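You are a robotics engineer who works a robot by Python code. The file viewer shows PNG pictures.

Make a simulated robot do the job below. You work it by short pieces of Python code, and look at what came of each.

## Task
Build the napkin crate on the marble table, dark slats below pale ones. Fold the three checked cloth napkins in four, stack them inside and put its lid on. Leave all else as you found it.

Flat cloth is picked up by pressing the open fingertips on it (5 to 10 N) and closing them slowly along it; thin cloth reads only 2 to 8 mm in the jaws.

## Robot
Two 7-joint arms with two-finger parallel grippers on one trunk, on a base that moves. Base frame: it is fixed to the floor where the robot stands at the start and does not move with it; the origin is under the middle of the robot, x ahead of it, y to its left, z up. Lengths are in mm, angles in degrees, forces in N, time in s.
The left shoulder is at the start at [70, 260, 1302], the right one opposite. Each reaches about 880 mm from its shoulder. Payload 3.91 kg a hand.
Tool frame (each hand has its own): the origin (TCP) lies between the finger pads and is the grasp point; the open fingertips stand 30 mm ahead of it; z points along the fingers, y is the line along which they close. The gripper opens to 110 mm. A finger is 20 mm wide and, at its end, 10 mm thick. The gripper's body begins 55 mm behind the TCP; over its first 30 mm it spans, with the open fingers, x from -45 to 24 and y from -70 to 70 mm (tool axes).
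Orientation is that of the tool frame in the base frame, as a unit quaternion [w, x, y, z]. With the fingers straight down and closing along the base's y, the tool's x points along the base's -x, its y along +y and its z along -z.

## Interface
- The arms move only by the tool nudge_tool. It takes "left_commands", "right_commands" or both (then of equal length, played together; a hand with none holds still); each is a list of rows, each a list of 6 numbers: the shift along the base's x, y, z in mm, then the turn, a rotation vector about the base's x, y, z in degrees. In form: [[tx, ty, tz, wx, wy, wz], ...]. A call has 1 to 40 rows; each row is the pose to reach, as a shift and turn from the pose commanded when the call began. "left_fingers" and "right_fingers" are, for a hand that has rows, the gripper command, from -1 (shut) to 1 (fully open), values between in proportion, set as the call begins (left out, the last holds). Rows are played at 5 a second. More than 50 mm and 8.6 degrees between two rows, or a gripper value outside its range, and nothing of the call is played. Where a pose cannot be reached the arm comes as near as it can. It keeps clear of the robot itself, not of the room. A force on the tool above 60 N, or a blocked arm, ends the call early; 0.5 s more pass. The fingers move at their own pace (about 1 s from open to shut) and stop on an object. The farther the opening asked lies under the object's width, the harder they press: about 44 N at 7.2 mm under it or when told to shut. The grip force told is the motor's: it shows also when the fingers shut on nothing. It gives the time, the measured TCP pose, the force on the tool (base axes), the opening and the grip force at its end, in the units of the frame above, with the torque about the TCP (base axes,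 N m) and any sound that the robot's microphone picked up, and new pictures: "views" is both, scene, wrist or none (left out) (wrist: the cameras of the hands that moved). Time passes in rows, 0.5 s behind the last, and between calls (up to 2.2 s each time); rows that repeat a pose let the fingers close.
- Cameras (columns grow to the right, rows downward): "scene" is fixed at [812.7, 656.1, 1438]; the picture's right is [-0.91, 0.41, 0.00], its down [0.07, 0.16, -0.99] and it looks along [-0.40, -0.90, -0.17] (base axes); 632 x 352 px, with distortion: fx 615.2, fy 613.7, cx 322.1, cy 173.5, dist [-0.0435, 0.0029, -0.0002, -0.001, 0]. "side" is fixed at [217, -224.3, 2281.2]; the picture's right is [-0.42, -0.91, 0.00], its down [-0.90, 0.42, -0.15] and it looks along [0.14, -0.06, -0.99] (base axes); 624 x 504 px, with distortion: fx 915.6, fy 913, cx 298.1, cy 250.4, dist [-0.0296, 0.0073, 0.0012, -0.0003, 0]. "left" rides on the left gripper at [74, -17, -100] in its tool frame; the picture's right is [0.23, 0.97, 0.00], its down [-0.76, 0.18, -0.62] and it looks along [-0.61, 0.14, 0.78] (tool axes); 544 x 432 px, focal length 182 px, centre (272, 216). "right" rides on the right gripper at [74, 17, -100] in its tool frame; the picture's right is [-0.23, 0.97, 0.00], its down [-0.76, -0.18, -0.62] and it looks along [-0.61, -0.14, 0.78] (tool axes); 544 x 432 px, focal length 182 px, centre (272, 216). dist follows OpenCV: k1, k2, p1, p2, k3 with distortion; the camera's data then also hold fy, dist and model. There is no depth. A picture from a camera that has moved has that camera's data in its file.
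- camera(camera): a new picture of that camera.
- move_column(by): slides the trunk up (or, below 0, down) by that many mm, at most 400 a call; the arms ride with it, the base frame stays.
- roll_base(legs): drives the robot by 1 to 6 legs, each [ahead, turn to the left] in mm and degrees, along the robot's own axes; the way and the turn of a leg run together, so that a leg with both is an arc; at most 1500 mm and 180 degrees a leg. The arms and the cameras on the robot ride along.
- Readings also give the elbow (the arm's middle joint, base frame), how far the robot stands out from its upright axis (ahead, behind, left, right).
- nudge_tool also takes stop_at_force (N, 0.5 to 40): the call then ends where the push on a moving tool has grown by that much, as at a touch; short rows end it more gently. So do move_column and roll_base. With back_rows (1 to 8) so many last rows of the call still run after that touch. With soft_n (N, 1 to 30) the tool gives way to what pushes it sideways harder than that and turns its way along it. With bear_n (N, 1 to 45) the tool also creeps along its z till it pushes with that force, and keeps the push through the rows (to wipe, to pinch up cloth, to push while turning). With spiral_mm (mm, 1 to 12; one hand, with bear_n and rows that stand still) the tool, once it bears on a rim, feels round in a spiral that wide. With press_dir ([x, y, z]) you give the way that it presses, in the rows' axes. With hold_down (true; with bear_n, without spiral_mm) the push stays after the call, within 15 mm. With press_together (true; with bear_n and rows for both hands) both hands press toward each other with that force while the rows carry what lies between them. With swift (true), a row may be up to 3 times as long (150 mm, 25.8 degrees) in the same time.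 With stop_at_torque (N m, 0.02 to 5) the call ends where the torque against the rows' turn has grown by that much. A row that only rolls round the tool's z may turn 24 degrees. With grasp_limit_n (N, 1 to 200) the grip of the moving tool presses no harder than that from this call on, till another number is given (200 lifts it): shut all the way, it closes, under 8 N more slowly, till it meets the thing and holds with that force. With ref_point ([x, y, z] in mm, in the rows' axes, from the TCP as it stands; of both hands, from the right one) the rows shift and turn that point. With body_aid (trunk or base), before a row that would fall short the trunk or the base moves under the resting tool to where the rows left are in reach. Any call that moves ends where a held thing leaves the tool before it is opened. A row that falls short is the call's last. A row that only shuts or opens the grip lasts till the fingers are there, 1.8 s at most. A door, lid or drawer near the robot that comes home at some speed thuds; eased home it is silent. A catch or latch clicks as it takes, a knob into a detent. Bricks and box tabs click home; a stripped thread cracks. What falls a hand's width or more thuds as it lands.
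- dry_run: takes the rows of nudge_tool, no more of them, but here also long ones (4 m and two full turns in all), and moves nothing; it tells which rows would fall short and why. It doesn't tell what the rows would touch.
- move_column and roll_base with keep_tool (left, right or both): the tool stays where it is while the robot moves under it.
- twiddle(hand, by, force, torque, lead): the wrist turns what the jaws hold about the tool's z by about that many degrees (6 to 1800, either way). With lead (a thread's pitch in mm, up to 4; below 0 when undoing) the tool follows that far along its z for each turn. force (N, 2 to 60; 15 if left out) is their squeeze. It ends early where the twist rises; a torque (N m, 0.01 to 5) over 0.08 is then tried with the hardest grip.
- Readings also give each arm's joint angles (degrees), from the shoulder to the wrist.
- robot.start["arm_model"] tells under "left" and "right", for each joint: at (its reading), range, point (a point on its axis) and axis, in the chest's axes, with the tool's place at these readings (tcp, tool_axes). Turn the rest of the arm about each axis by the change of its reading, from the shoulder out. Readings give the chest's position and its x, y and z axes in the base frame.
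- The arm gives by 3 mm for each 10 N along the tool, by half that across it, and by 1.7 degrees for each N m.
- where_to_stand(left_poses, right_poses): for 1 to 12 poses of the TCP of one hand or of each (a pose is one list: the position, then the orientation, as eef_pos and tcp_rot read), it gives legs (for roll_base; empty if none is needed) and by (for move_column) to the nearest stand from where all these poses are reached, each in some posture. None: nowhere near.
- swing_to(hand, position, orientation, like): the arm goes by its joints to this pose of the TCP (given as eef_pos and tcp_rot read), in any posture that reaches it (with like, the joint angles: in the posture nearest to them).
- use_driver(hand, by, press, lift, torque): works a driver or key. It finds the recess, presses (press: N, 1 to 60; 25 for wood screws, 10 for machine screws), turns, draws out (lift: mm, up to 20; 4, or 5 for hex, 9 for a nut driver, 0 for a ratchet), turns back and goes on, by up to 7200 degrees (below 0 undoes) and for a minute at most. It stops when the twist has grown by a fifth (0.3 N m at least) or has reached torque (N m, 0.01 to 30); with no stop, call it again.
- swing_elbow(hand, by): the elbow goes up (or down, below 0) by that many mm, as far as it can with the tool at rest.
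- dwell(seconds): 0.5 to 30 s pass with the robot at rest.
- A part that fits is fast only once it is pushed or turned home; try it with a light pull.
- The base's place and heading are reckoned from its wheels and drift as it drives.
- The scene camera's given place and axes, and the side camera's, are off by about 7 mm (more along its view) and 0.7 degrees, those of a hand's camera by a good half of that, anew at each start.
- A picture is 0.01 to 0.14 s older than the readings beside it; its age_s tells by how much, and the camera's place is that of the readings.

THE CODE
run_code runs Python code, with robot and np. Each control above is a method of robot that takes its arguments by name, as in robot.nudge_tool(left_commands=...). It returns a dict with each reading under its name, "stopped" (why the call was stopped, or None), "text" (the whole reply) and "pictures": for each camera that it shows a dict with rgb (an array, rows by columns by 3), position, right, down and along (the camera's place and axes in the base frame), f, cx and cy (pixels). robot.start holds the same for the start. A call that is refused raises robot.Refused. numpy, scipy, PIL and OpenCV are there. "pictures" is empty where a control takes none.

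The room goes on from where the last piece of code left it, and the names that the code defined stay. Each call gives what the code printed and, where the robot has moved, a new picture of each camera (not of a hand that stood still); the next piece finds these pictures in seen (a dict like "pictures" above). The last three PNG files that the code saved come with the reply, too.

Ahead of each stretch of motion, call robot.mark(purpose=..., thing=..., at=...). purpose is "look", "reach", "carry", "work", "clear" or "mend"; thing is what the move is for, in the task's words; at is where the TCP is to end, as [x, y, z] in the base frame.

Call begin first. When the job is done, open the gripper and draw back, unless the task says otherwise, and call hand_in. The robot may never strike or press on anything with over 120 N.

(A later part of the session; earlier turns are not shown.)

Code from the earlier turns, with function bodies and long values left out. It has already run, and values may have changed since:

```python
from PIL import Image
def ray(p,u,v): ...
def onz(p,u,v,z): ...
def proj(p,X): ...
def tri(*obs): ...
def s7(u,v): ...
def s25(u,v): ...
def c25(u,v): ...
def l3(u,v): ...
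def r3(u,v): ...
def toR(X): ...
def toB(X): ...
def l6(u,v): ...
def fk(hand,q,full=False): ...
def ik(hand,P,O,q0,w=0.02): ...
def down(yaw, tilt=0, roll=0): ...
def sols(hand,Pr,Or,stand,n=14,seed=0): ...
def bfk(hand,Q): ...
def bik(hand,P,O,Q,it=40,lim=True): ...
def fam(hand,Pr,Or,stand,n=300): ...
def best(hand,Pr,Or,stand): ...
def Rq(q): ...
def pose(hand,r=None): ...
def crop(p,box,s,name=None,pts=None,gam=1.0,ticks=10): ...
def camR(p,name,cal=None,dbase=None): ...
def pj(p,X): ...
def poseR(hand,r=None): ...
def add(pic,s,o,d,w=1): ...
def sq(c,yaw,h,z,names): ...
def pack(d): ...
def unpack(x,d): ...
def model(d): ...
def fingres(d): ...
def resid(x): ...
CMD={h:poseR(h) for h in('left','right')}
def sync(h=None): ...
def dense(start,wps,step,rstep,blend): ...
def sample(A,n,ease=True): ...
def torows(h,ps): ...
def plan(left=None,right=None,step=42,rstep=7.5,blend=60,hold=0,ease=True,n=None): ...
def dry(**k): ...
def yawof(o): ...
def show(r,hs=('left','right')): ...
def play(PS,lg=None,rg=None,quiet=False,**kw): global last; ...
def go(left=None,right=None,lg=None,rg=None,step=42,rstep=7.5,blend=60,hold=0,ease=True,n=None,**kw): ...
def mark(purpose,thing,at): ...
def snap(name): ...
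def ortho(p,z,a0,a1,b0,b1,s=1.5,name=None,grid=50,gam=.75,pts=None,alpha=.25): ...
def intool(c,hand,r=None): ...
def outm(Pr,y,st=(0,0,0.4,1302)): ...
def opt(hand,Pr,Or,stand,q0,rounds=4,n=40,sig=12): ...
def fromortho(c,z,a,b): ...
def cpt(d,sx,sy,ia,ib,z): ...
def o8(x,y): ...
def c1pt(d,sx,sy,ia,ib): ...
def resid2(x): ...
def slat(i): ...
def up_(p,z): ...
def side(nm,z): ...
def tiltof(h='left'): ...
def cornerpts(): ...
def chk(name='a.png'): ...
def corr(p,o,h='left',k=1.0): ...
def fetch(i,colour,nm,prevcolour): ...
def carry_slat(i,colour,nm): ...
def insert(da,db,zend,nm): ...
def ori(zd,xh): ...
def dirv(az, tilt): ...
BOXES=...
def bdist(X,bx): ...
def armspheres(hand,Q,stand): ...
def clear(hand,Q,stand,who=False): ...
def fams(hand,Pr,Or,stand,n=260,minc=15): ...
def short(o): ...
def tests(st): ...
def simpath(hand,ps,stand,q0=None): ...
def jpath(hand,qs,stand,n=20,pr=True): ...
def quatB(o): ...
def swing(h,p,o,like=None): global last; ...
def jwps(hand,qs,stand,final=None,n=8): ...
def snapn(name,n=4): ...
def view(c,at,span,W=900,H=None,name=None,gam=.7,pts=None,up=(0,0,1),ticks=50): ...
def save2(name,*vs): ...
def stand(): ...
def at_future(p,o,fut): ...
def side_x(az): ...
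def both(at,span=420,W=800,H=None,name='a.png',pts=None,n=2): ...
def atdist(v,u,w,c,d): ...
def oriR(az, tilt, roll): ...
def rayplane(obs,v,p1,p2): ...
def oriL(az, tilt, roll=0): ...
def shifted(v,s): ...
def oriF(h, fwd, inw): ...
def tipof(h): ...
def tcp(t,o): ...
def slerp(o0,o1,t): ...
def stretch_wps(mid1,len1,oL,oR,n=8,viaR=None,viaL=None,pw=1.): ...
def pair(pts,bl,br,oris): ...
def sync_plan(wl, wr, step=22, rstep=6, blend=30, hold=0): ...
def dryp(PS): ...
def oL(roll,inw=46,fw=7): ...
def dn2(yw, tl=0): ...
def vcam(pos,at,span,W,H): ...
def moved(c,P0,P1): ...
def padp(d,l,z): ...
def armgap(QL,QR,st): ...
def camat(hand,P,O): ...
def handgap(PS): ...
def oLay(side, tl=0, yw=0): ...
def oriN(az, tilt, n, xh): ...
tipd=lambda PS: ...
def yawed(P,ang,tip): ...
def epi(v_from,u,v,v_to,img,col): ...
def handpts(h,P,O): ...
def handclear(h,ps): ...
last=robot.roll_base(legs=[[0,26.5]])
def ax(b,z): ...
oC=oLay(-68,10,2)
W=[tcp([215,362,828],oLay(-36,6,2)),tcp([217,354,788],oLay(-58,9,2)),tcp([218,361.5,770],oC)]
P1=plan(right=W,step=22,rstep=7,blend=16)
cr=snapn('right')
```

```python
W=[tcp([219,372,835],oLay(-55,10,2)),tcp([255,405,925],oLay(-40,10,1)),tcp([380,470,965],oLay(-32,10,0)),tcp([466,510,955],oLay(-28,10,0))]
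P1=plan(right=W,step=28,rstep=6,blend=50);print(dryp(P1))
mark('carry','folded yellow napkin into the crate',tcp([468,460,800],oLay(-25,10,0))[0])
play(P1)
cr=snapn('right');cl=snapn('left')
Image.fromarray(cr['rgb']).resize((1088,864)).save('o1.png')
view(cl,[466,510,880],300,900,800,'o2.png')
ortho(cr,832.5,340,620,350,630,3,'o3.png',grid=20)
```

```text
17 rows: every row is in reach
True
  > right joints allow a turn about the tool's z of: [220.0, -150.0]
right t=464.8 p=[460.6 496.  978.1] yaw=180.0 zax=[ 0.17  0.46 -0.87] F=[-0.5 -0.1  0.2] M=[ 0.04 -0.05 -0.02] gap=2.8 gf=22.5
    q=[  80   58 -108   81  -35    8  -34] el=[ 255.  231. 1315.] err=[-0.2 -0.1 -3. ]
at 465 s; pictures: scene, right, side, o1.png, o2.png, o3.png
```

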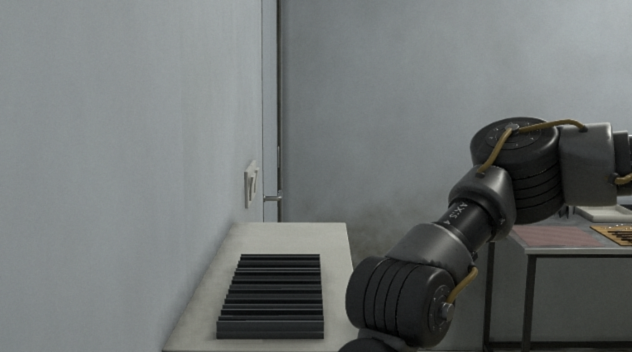

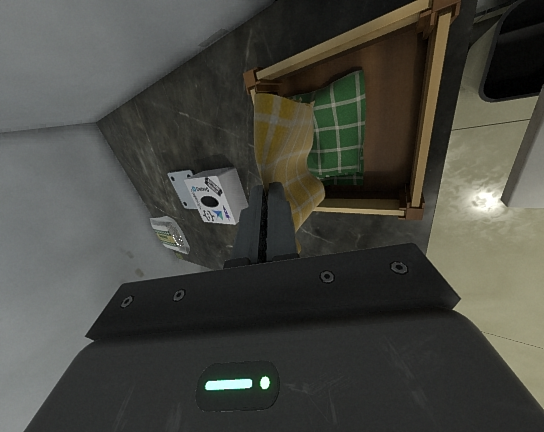

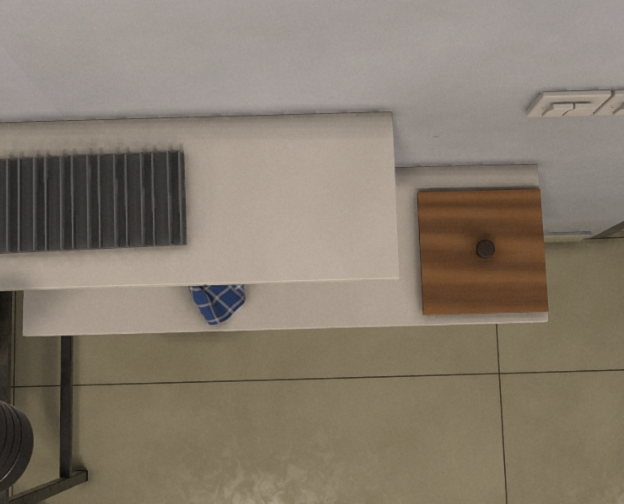

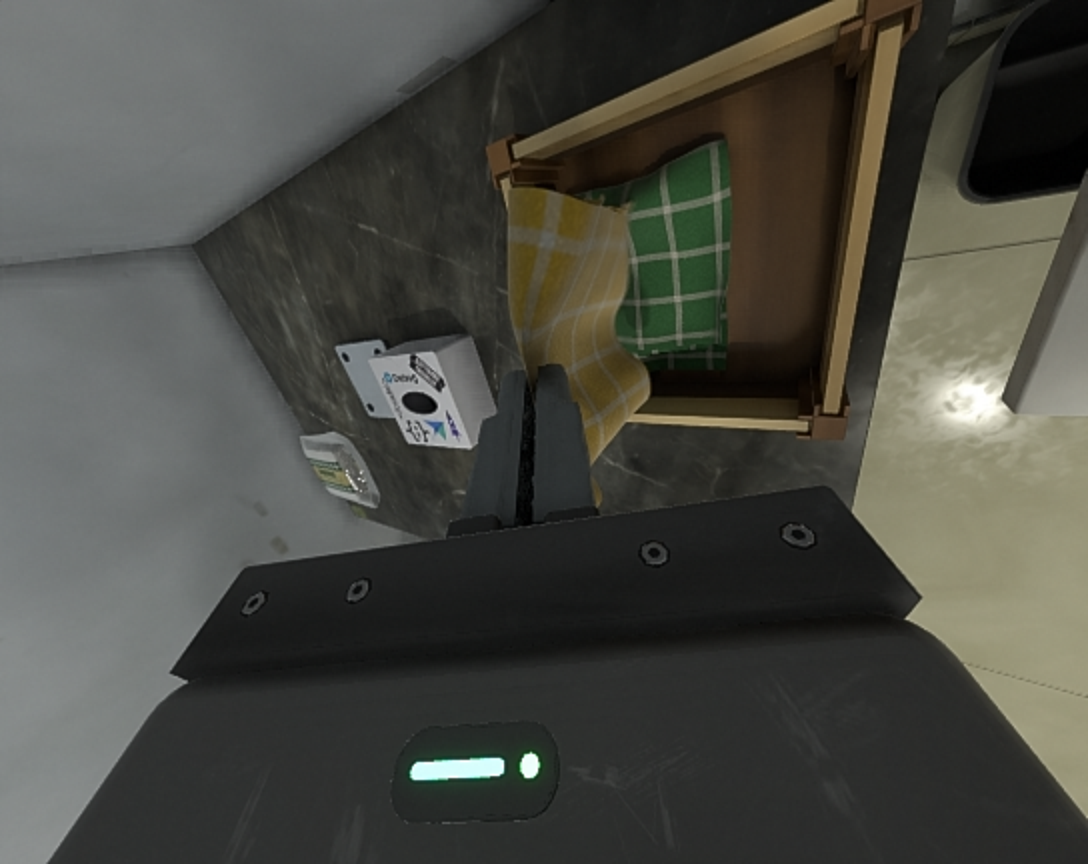

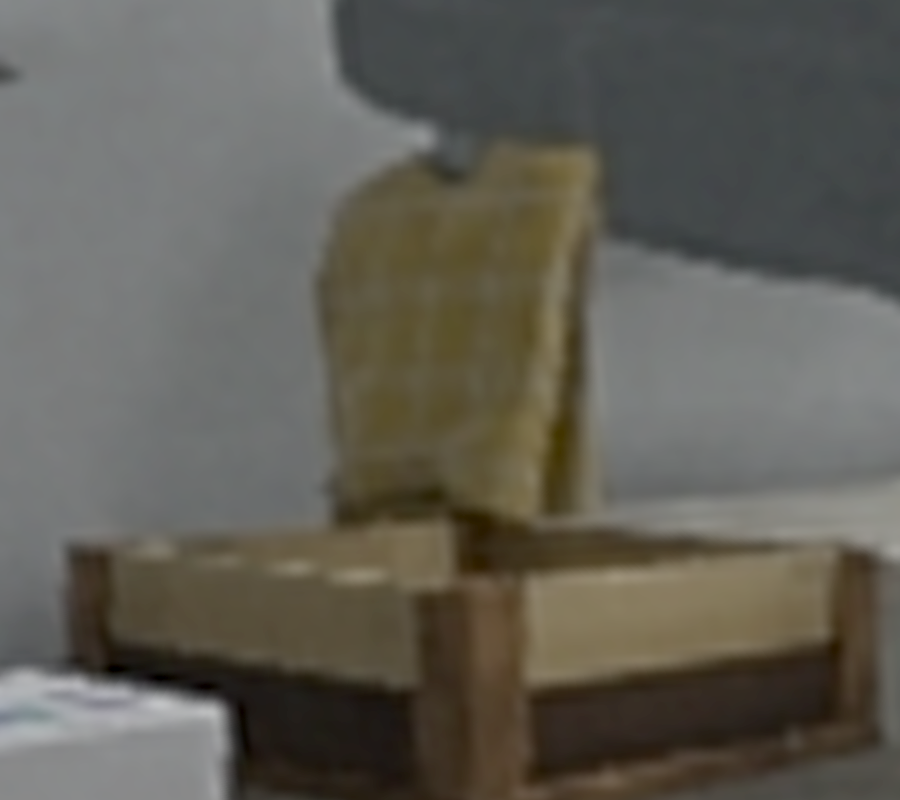

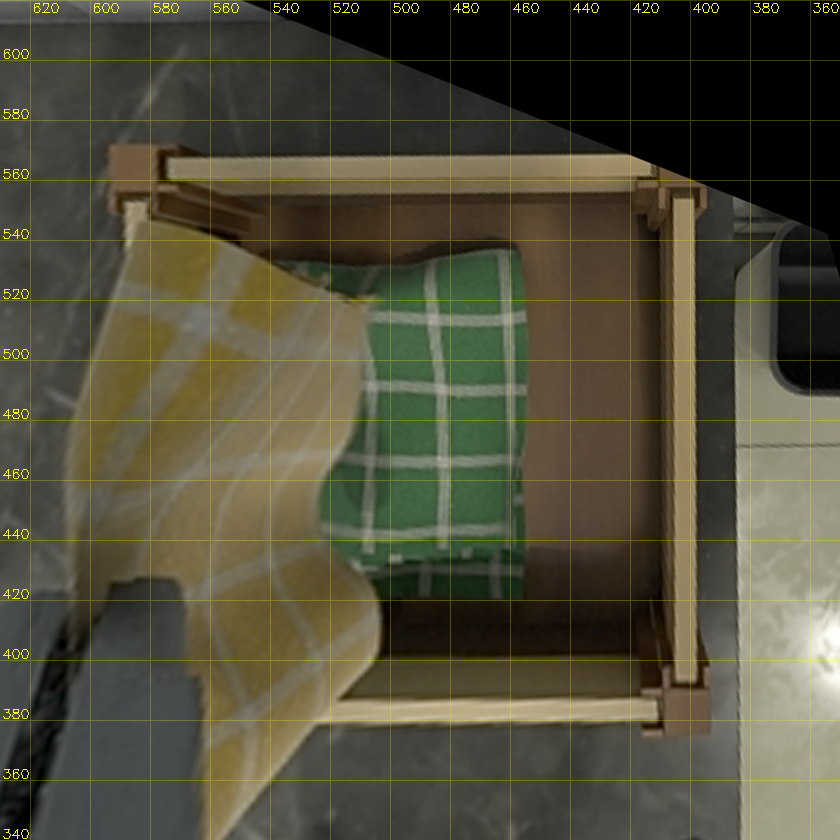

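```python
W=[tcp([469,532,932],oLay(-26,10,0)),tcp([470,552,902],oLay(-26,10,0)),tcp([470,532,884],oLay(-28,10,0)),tcp([470,502,858],oLay(-31,10,0)),tcp([470,477,828],oLay(-34,10,0)),tcp([470,463,803],oLay(-36,10,0))]
P1=plan(right=W,step=15,rstep=6,blend=12);print(dryp(P1))
play(P1,stop_at_force=None) if False else play(P1)
cr=snapn('right');cl=snapn('left')
Image.fromarray(cr['rgb']).resize((1088,864)).save('o1.png')
ortho(cr,790,370,580,390,600,4,'o3.png',grid=20)
```

```text
16 rows: every row is in reach
True
  > right joints allow a turn about the tool's z of: [360.0, -160.0]
  > the right forearm leant on something, up to 27 N
right t=468.9 p=[464.8 446.  824.2] yaw=179.9 zax=[ 0.17  0.58 -0.8 ] F=[-0.4 -0.2  1.1] M=[-0.04 -0.03 -0.02] gap=2.8 gf=23.1
    q=[  56   49 -104   51  -12   27  -42] el=[ 234.  263. 1203.] err=[ 0.   0.3 -2.7]
at 469 s; pictures: scene, right, side, o1.png, o3.png
```

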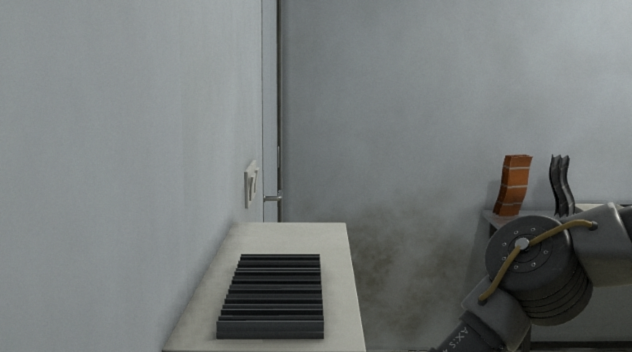

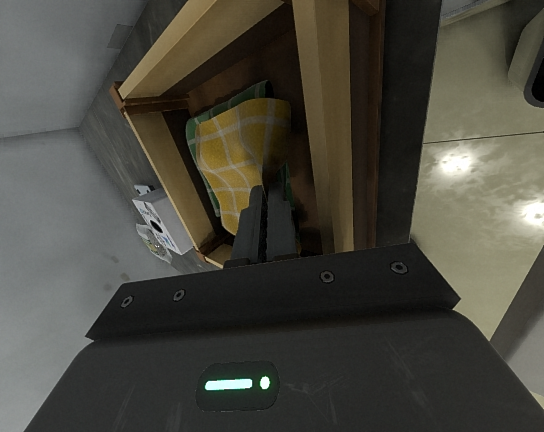

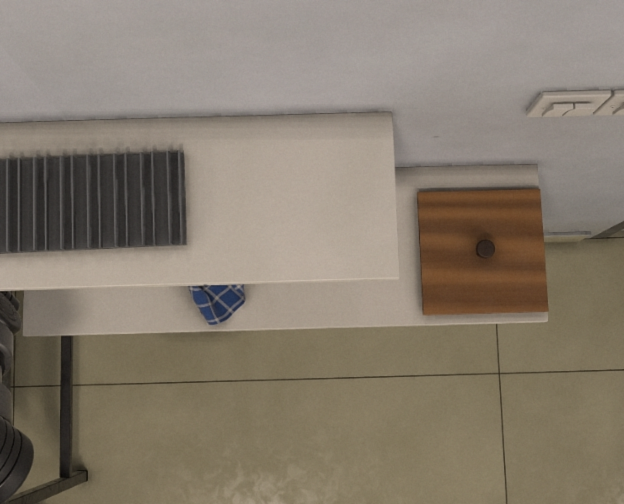

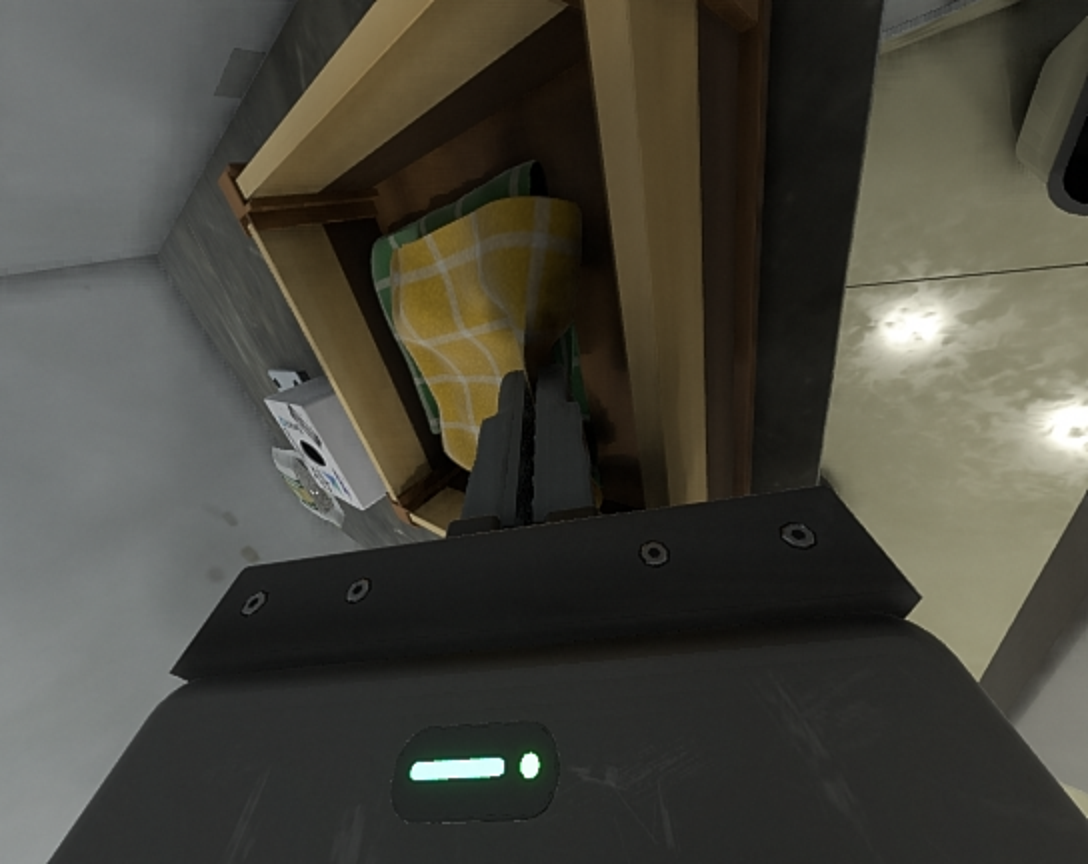

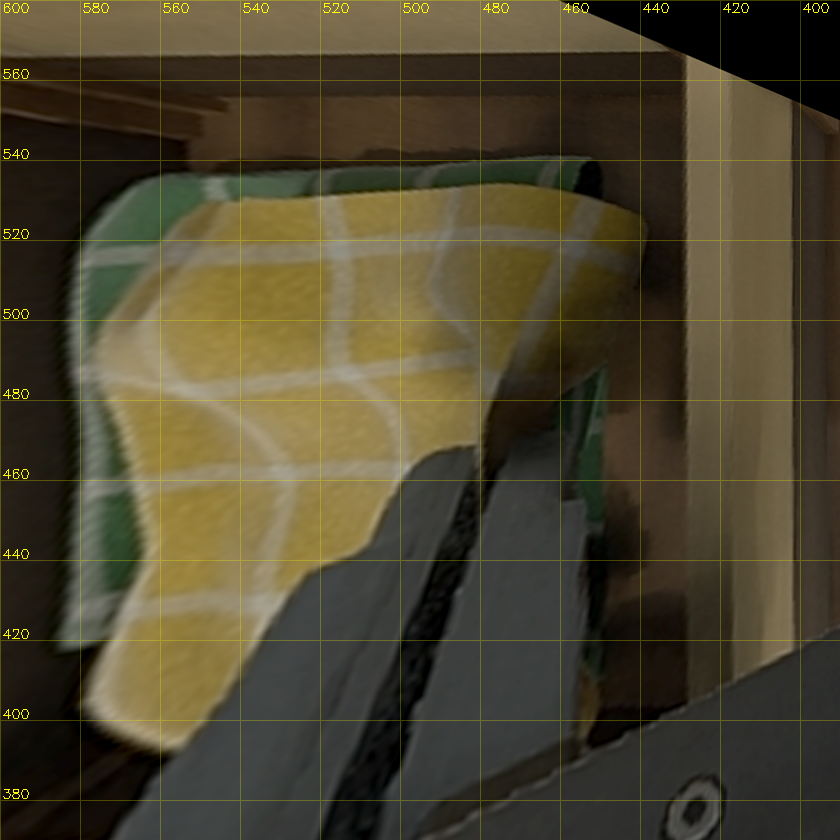

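```python
print(last['text'][:1500])
ST=stand();print(ST)
q=np.array(last['right_joint angles']);print(q)
sc=snapn('scene');sd=snapn('side')
Image.fromarray(sc['rgb']).resize((1264,704)).save('o1.png')
Image.fromarray(sd['rgb'][250:,:250]).resize((1000,1016)).save('o2.png')
cl=snapn('left');view(cl,[400,350,1000],900,1000,900,'o3.png')
```

```text
time_s: 468.9
left_eef_pos: [370.0, 885.8, 942.7]
left_tcp_rot: [0.685, 0.578, 0.285, 0.34]
left_wrist_force: [-0.6, 0.7, -0.4]
left_moment: [-0.02, -0.05, -0.05]
left_finger_gap: 33.6
left_finger_force: 0.0
left_joint angles: [21.9, 46.8, -102.6, 94.6, 65.2, 21.6, -43.5]
left_elbow: [120.0, 1174.0, 1099.0]
right_eef_pos: [606.4, 217.3, 824.2]
right_tcp_rot: [-0.282, 0.921, -0.225, 0.145]
right_wrist_force: [-0.4, 0.0, 1.1]
right_moment: [-0.05, -0.01, -0.02]
right_finger_gap: 2.8
right_finger_force: 23.1
right_joint angles: [55.7, 49.0, -104.1, 50.6, -12.3, 26.7, -41.7]
right_elbow: [321.0, 145.0, 1203.0]
right joints allow a turn about the tool's z of: [360.0, -160.0]
the right forearm leant on something, up to 27 N
trunk travel left (down, up): [-869.0, 71.0]
robot x, y, heading: [-9.0, 649.0, 4.3]
stands out: [610.0, 280.0, 590.0, 610.0]
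chest position: [-8.2, 646.7, 1361.8]
chest axes: [[0.997, 0.0774, 0.0], [-0.0774, 0.997, 0.0002], [0.0001, -0.0002, 1.0]]
(np.float64(-271.5525489819526), np.float64(586.9815526414815), 28.53913371154533, np.float64(1361.8))
[  55.7   49.  -104.1   50.6  -12.3   26.7  -41.7]
at 469 s; pictures: o1.png, o2.png, o3.png
```

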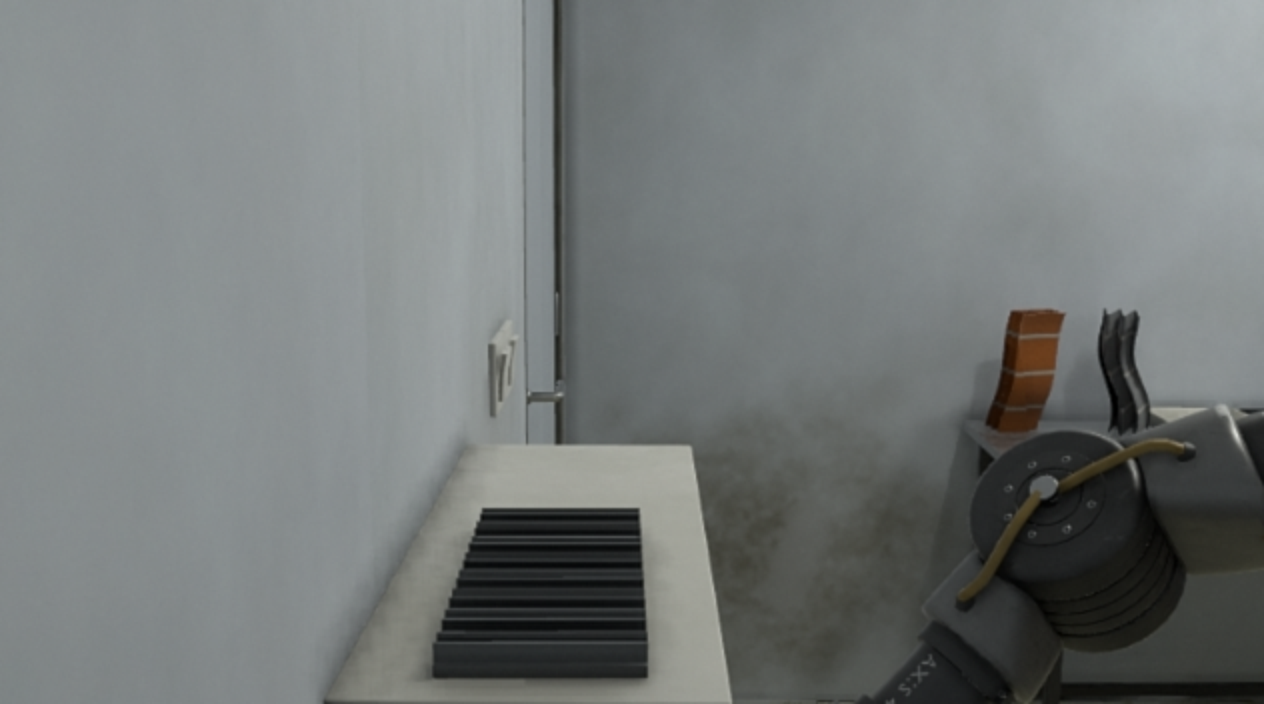

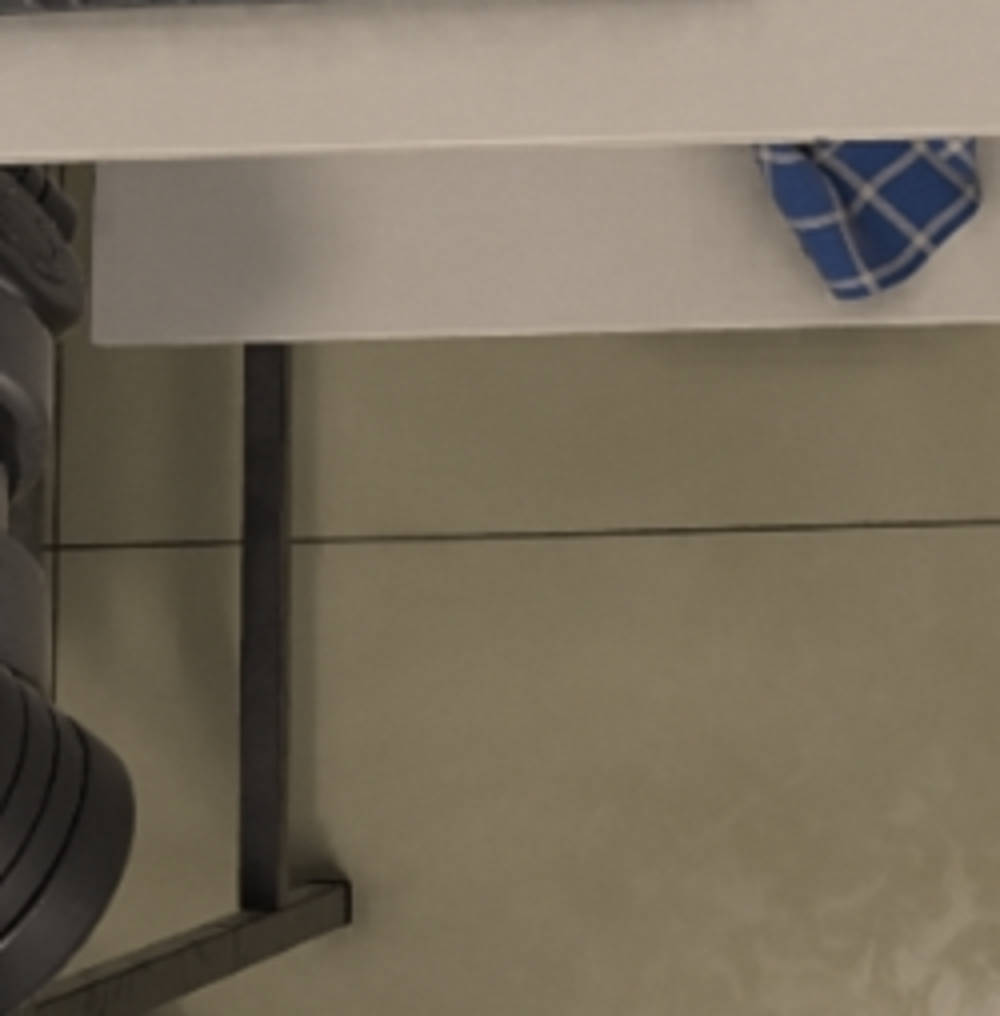

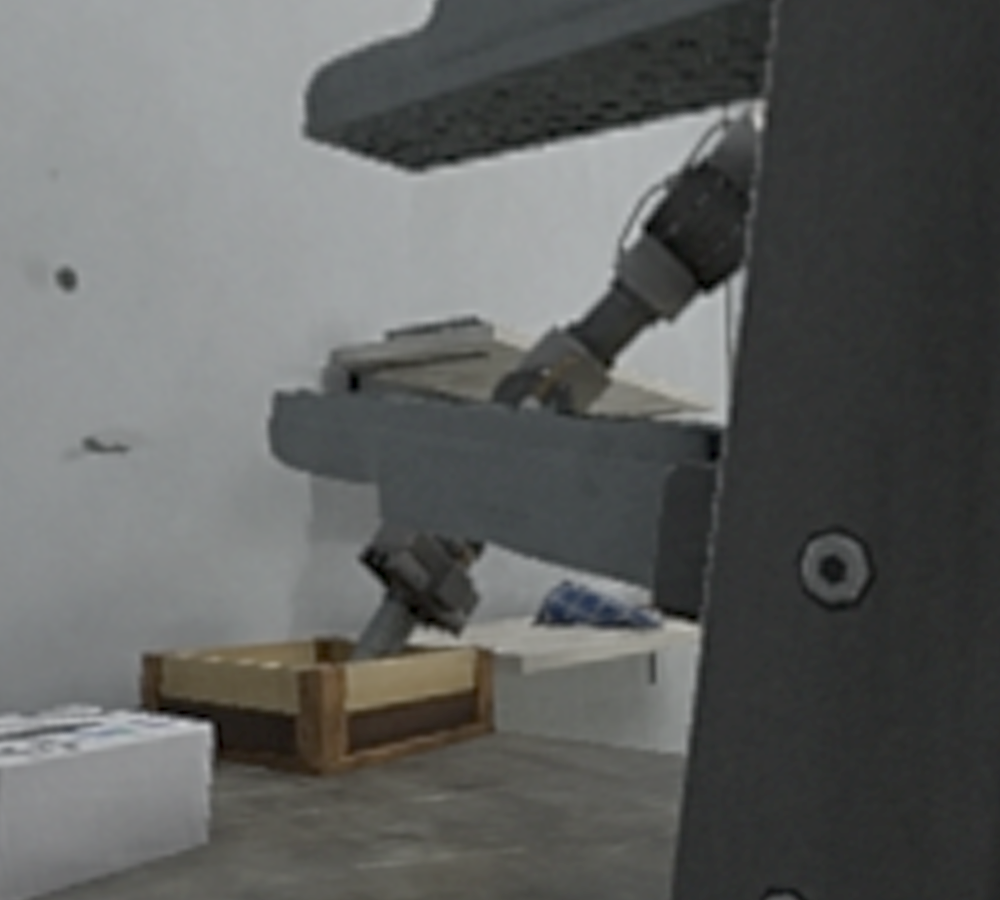

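```python
def shelfd(el,wr):
    ts=np.linspace(0,1,21)[:,None];X=el*(1-ts)+wr*ts
    lo=np.array([428,-245,1112]);hi=np.array([650,313,1140]);d=np.linalg.norm(np.maximum(0,np.maximum(lo-X,X-hi)),axis=1);return d.min().round(),ts[d.argmin(),0].round(2)
e0=np.array([255,231,1315.]);e1=np.array([234,263,1203.]);n=len(P1['right'])
for k,(p,o) in enumerate(P1['right']):
    tip=p+30*o[:,2];wr=tip-220*o[:,2];f=(955-tip[2])/(955-803);el=e0*(1-f)+e1*f
    print(tip.round(),wr.round(),shelfd(el,wr))
```

```text
[467. 515. 949.] [ 429.  415. 1142.] (np.float64(82.0), np.float64(0.8))
[468. 525. 939.] [ 430.  428. 1133.] (np.float64(86.0), np.float64(0.75))
[469. 534. 929.] [ 431.  439. 1124.] (np.float64(90.0), np.float64(0.7))
[469. 542. 917.] [ 431.  447. 1112.] (np.float64(91.0), np.float64(0.7))
[470. 550. 905.] [ 432.  454. 1100.] (np.float64(93.0), np.float64(0.65))
[470. 545. 895.] [ 432.  447. 1089.] (np.float64(89.0), np.float64(0.65))
[470. 535. 886.] [ 432.  434. 1078.] (np.float64(82.0), np.float64(0.65))
[470. 524. 877.] [ 432.  420. 1067.] (np.float64(76.0), np.float64(0.7))
[470. 514. 868.] [ 432.  406. 1056.] (np.float64(69.0), np.float64(0.75))
[470. 503. 859.] [ 432.  392. 1045.] (np.float64(64.0), np.float64(0.75))
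[470. 494. 849.] [ 432.  380. 1033.] (np.float64(63.0), np.float64(0.75))
[470. 486. 838.] [ 432.  368. 1020.] (np.float64(65.0), np.float64(0.7))
[470. 477. 828.] [ 432.  356. 1007.] (np.float64(69.0), np.float64(0.7))
[470. 470. 816.] [432. 346. 993.] (np.float64(77.0), np.float64(0.7))
[470. 465. 807.] [432. 339. 983.] (np.float64(83.0), np.float64(0.65))
[470. 463. 803.] [432. 336. 978.] (np.float64(86.0), np.float64(0.65))
at 469 s; pictures: none, as the robot has not moved
```

```python
W=[tcp([469,455,814],oLay(-28,16,0)),tcp([466,449,830],oLay(-18,22,0)),tcp([450,455,868],oLay(-8,26,0)),tcp([415,455,915],oLay(0,28,0))]
P1=plan(right=W,step=16,rstep=6,blend=12);P1['right']=[CMD['right']]+P1['right']
S=simpath('right',P1['right'],ST)
for (p,o),q in zip(P1['right'],S): print((p+30*o[:,2]).round(),q.round().astype(int),clear('right',q[None,:7],ST,who=True))
print(BOXES)
print(dryp(P1))
```

```text
[470. 463. 803.] [  56   49 -104   51  -12   27  -42    0] {'upper': 18, 'lower': 33, 'crate': 5}
[470. 461. 806.] [  57   51 -105   56  -13   21  -42    0] {'upper': 13, 'lower': 38, 'crate': 10}
[469. 456. 813.] [  59   53 -105   63  -15   11  -42    0] {'upper': 9, 'lower': 47, 'crate': 20}
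[468. 453. 820.] [  61   55 -106   69  -17    1  -42    0] {'upper': 10, 'lower': 59, 'crate': 31}
[466. 450. 828.] [  63   55 -107   75  -20   -8  -41    0] {'upper': 16, 'crate': 42}
[462. 451. 839.] [  65   56 -108   80  -23  -15  -40    0] {'upper': 25, 'crate': 56}
[456. 453. 853.] [  68   56 -108   84  -27  -21  -39    0] {'upper': 38}
[451. 455. 866.] [  70   56 -108   88  -32  -27  -36    0] {'upper': 52}
[442. 455. 878.] [  71   56 -108   91  -36  -31  -34    0] {}
[433. 455. 890.] [  73   56 -108   95  -41  -34  -31    0] {}
[424. 455. 902.] [  74   56 -108   98  -46  -37  -27    0] {}
[418. 455. 911.] [  75   56 -108  100  -50  -39  -24    0] {}
[415. 455. 915.] [  76   56 -108  101  -52  -40  -23    0] {}
{'upper': ([428, -245, 1112], [652, 314, 1150]), 'lower': ([389, -514, 800], [652, 326, 824]), 'wall': ([650, -2000, 0], [800, 2000, 3000]), 'lwall': ([-2000, 1283, 0], [800, 1400, 3000]), 'table': ([35, 365, 730], [645, 1280, 762.4]), 'crate': ([371, 390, 762], [570, 589, 833]), 'box': ([322, 714, 762], [440, 834, 840])}
13 rows: every row is in reach
True
at 469 s; pictures: scene, side
```

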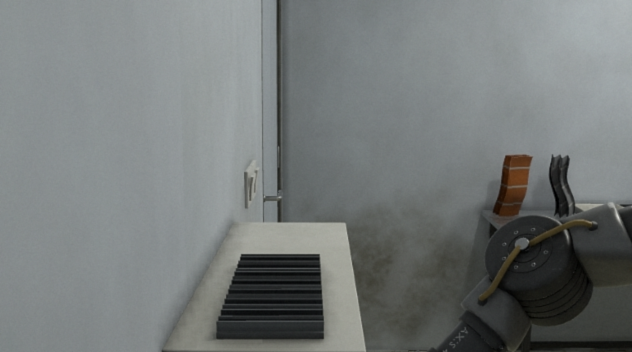

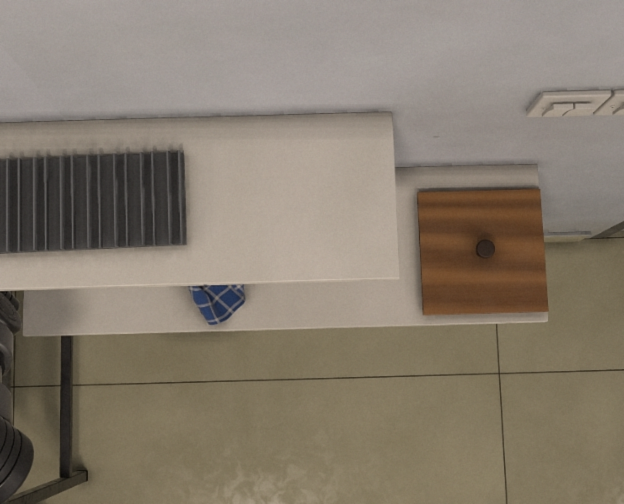

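```python
W=[tcp([469,459,810],oLay(-27,22,0)),tcp([466,452,829],oLay(-15,28,0)),tcp([452,456,868],oLay(-6,28,0)),tcp([420,458,915],oLay(0,26,0))]
P1=plan(right=W,step=16,rstep=6,blend=10);P1['right']=[CMD['right']]+P1['right']
S=simpath('right',P1['right'],ST)
print([clear('right',q[None,:7],ST,who=True).get('upper') for q in S])
assert dryp(P1)
mark('clear','yellow napkin in the crate',W[-1][0])
play(P1,rg=16,grasp_limit_n=200)
cr=snapn('right');cl=snapn('left')
Image.fromarray(cr['rgb']).resize((1088,864)).save('o1.png')
ortho(cr,792,370,580,390,600,4,'o3.png',grid=20)
```

```text
[18, 18, 23, 31, 33, 38, 43, 49, 59, None, None, None, None, None]
14 rows: every row is in reach
  > right joints allow a turn about the tool's z of: [210.0, -160.0]
right t=472.9 p=[407.1 457.6 939.6] yaw=-179.8 zax=[ 0.44  0.01 -0.9 ] F=[-0.7 -0.7  0.1] M=[ 0.12 -0.05  0.05] gap=15.7 gf=0.1
    q=[  77   55 -108   99  -52  -36  -24] el=[ 258.  246. 1295.] err=[ 0.3 -0.4 -2.4]
at 473 s; pictures: scene, right, side, o1.png, o3.png
```

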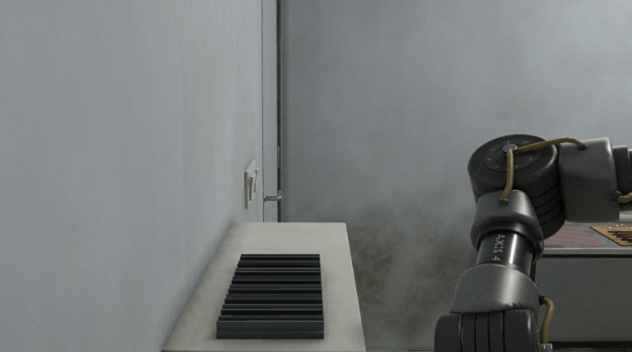

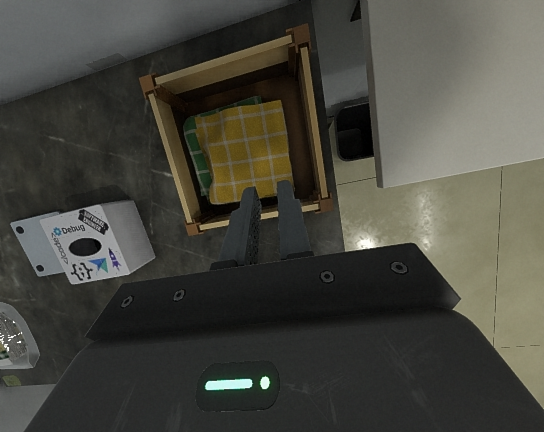

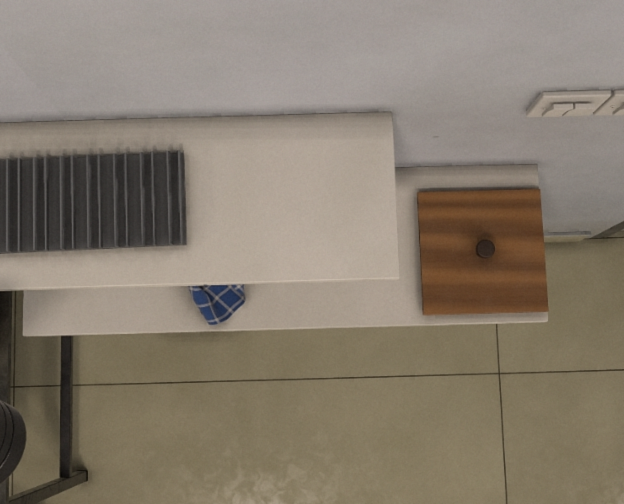

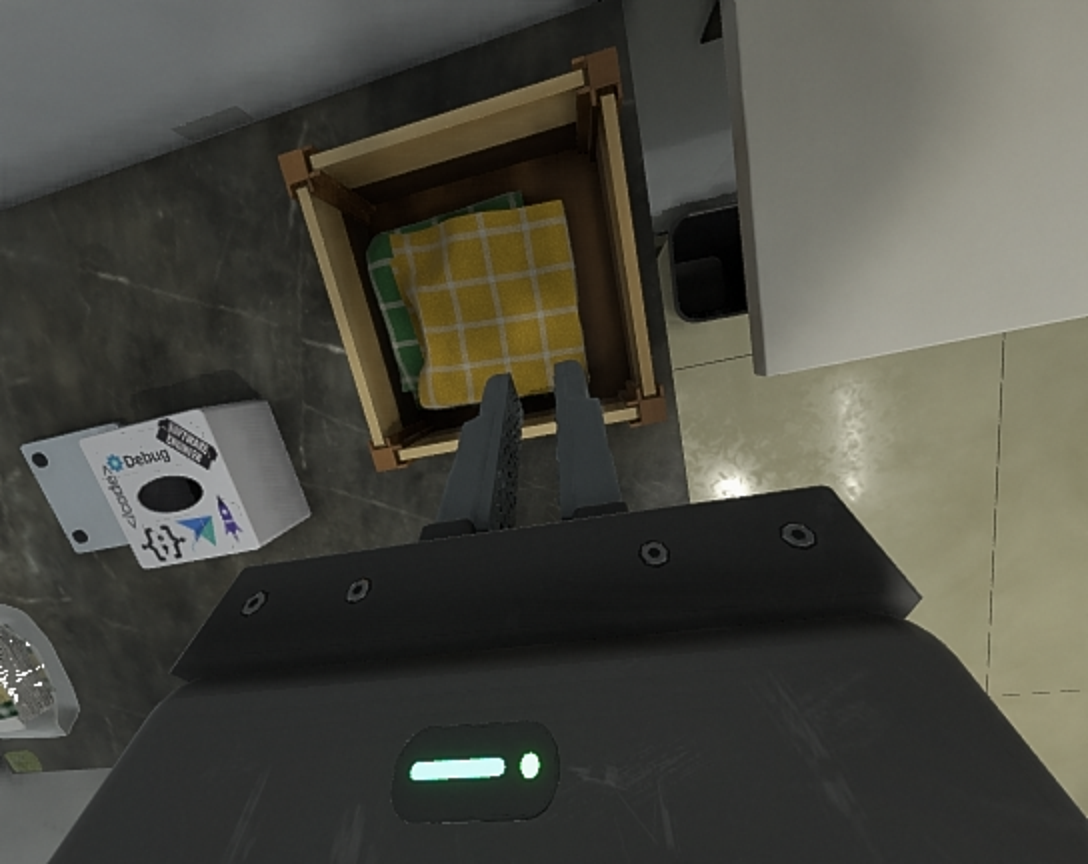

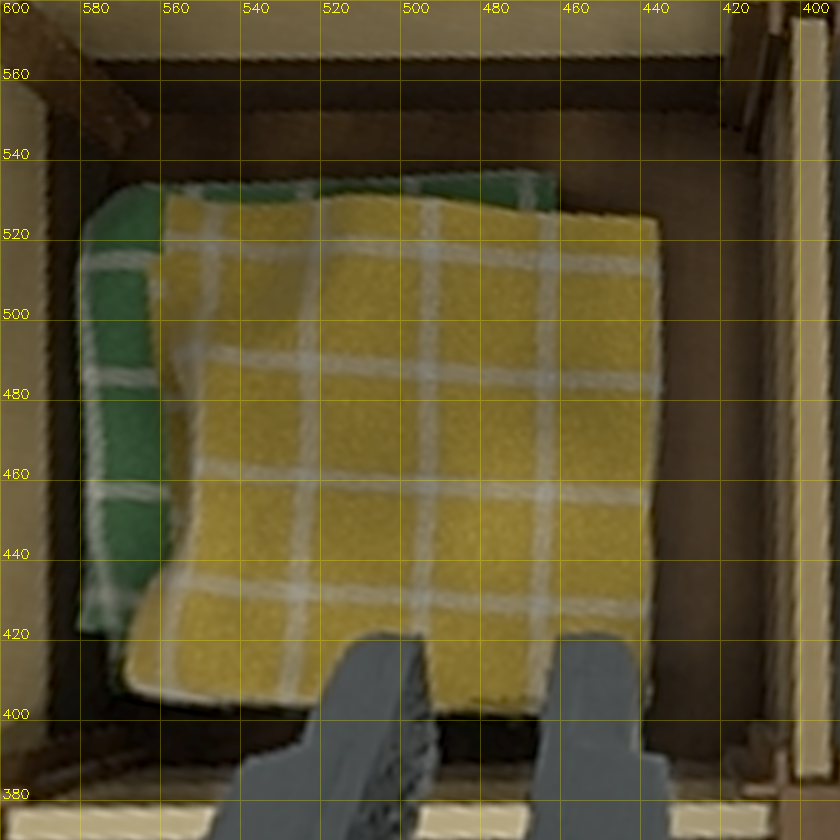

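```python
sd=snapn('side',8)
ortho(sd,826,370,500,-90,110,5,'o1.png',grid=20,alpha=.15)
ST=stand()
for az in (-10,-25,-40):
  for tl in (45,55):
    p,o=tcp([430,30,835],dn2(az,tl));print(az,tl,short(fams('right',p,o,ST)))
```

```text
-10 45 OUT40(q7 114) DN62(q7 -66) IN61(q7 -62)
-10 55 OUT37(q7 134) DN58(q7 -70) IN57(q7 -68)
-25 45 OUT39(q7 119) DN66(q7 -57) IN66(q7 -53)
-25 55 OUT37(q7 129) DN64(q7 -62) IN66(q7 -61)
-40 45 OUT39(q7 109) DN67(q7 -42) IN67(q7 -35)
-40 55 OUT35(q7 123) DN67(q7 -51) IN67(q7 -40)
at 473 s; pictures: o1.png
```

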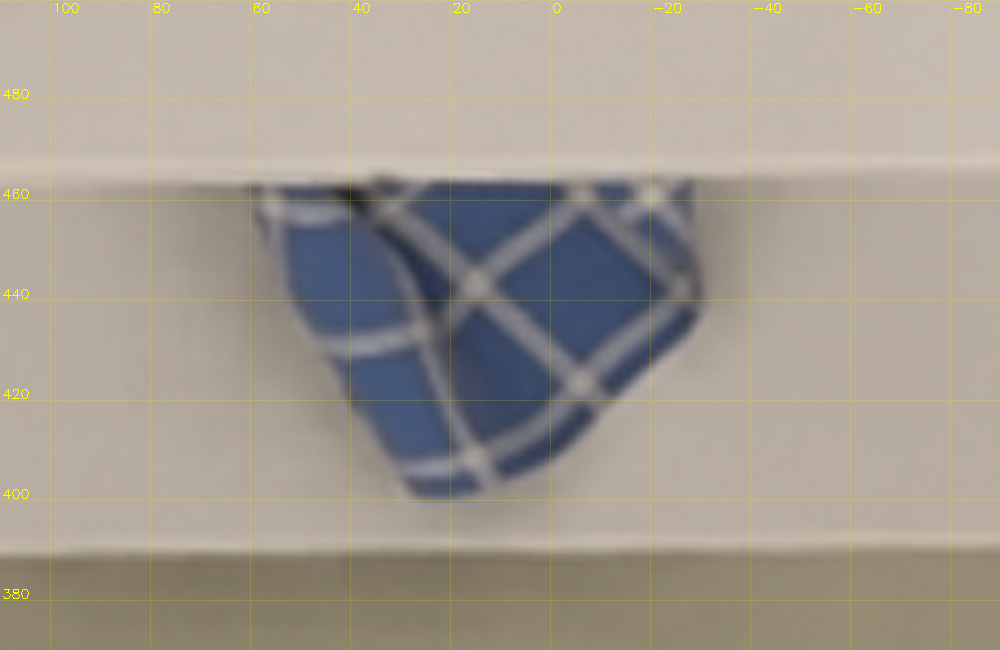

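```python
W=[tcp([345,390,925],dn2(-5,38)),tcp([325,220,905],dn2(-18,52)),tcp([355,95,880],dn2(-25,58))]
P1=plan(right=W,step=40,rstep=7,blend=70)
S=simpath('right',P1['right'],ST)
print([clear('right',q[None,:7],ST,who=True) for q in S]);print(S[-1].round())
assert dryp(P1)
mark('reach','blue napkin',tcp([425,30,835],dn2(-25,55))[0])
play(P1,rg=45)
cr=snapn('right');CB1=cr
Image.fromarray(cr['rgb']).resize((1088,864)).save('o1.png')
VB1=view(cr,[470,20,835],260,1000,900,'o2.png')
ortho(cr,824,380,630,-110,130,4,'o3.png',grid=20,alpha=.15)
```

```text
[{}, {}, {}, {}, {}, {}, {}, {}, {}, {}, {}, {}]
[  54.   78. -140.   95.   42.  -59.  -57.    0.]
12 rows: every row is in reach
  > right joints allow a turn about the tool's z of: [240.0, -110.0]
right t=475.9 p=[331.4 105.6 893.3] yaw=155.0 zax=[ 0.77 -0.36 -0.53] F=[-0.4  0.2  1.2] M=[0.07 0.11 0.01] gap=44.8 gf=0.1
    q=[  39   79 -122   95   42  -58  -61] el=[ 132.   93. 1273.] err=[-0.6 -0.1 -2.6]
at 476 s; pictures: scene, right, side, o1.png, o2.png, o3.png
```

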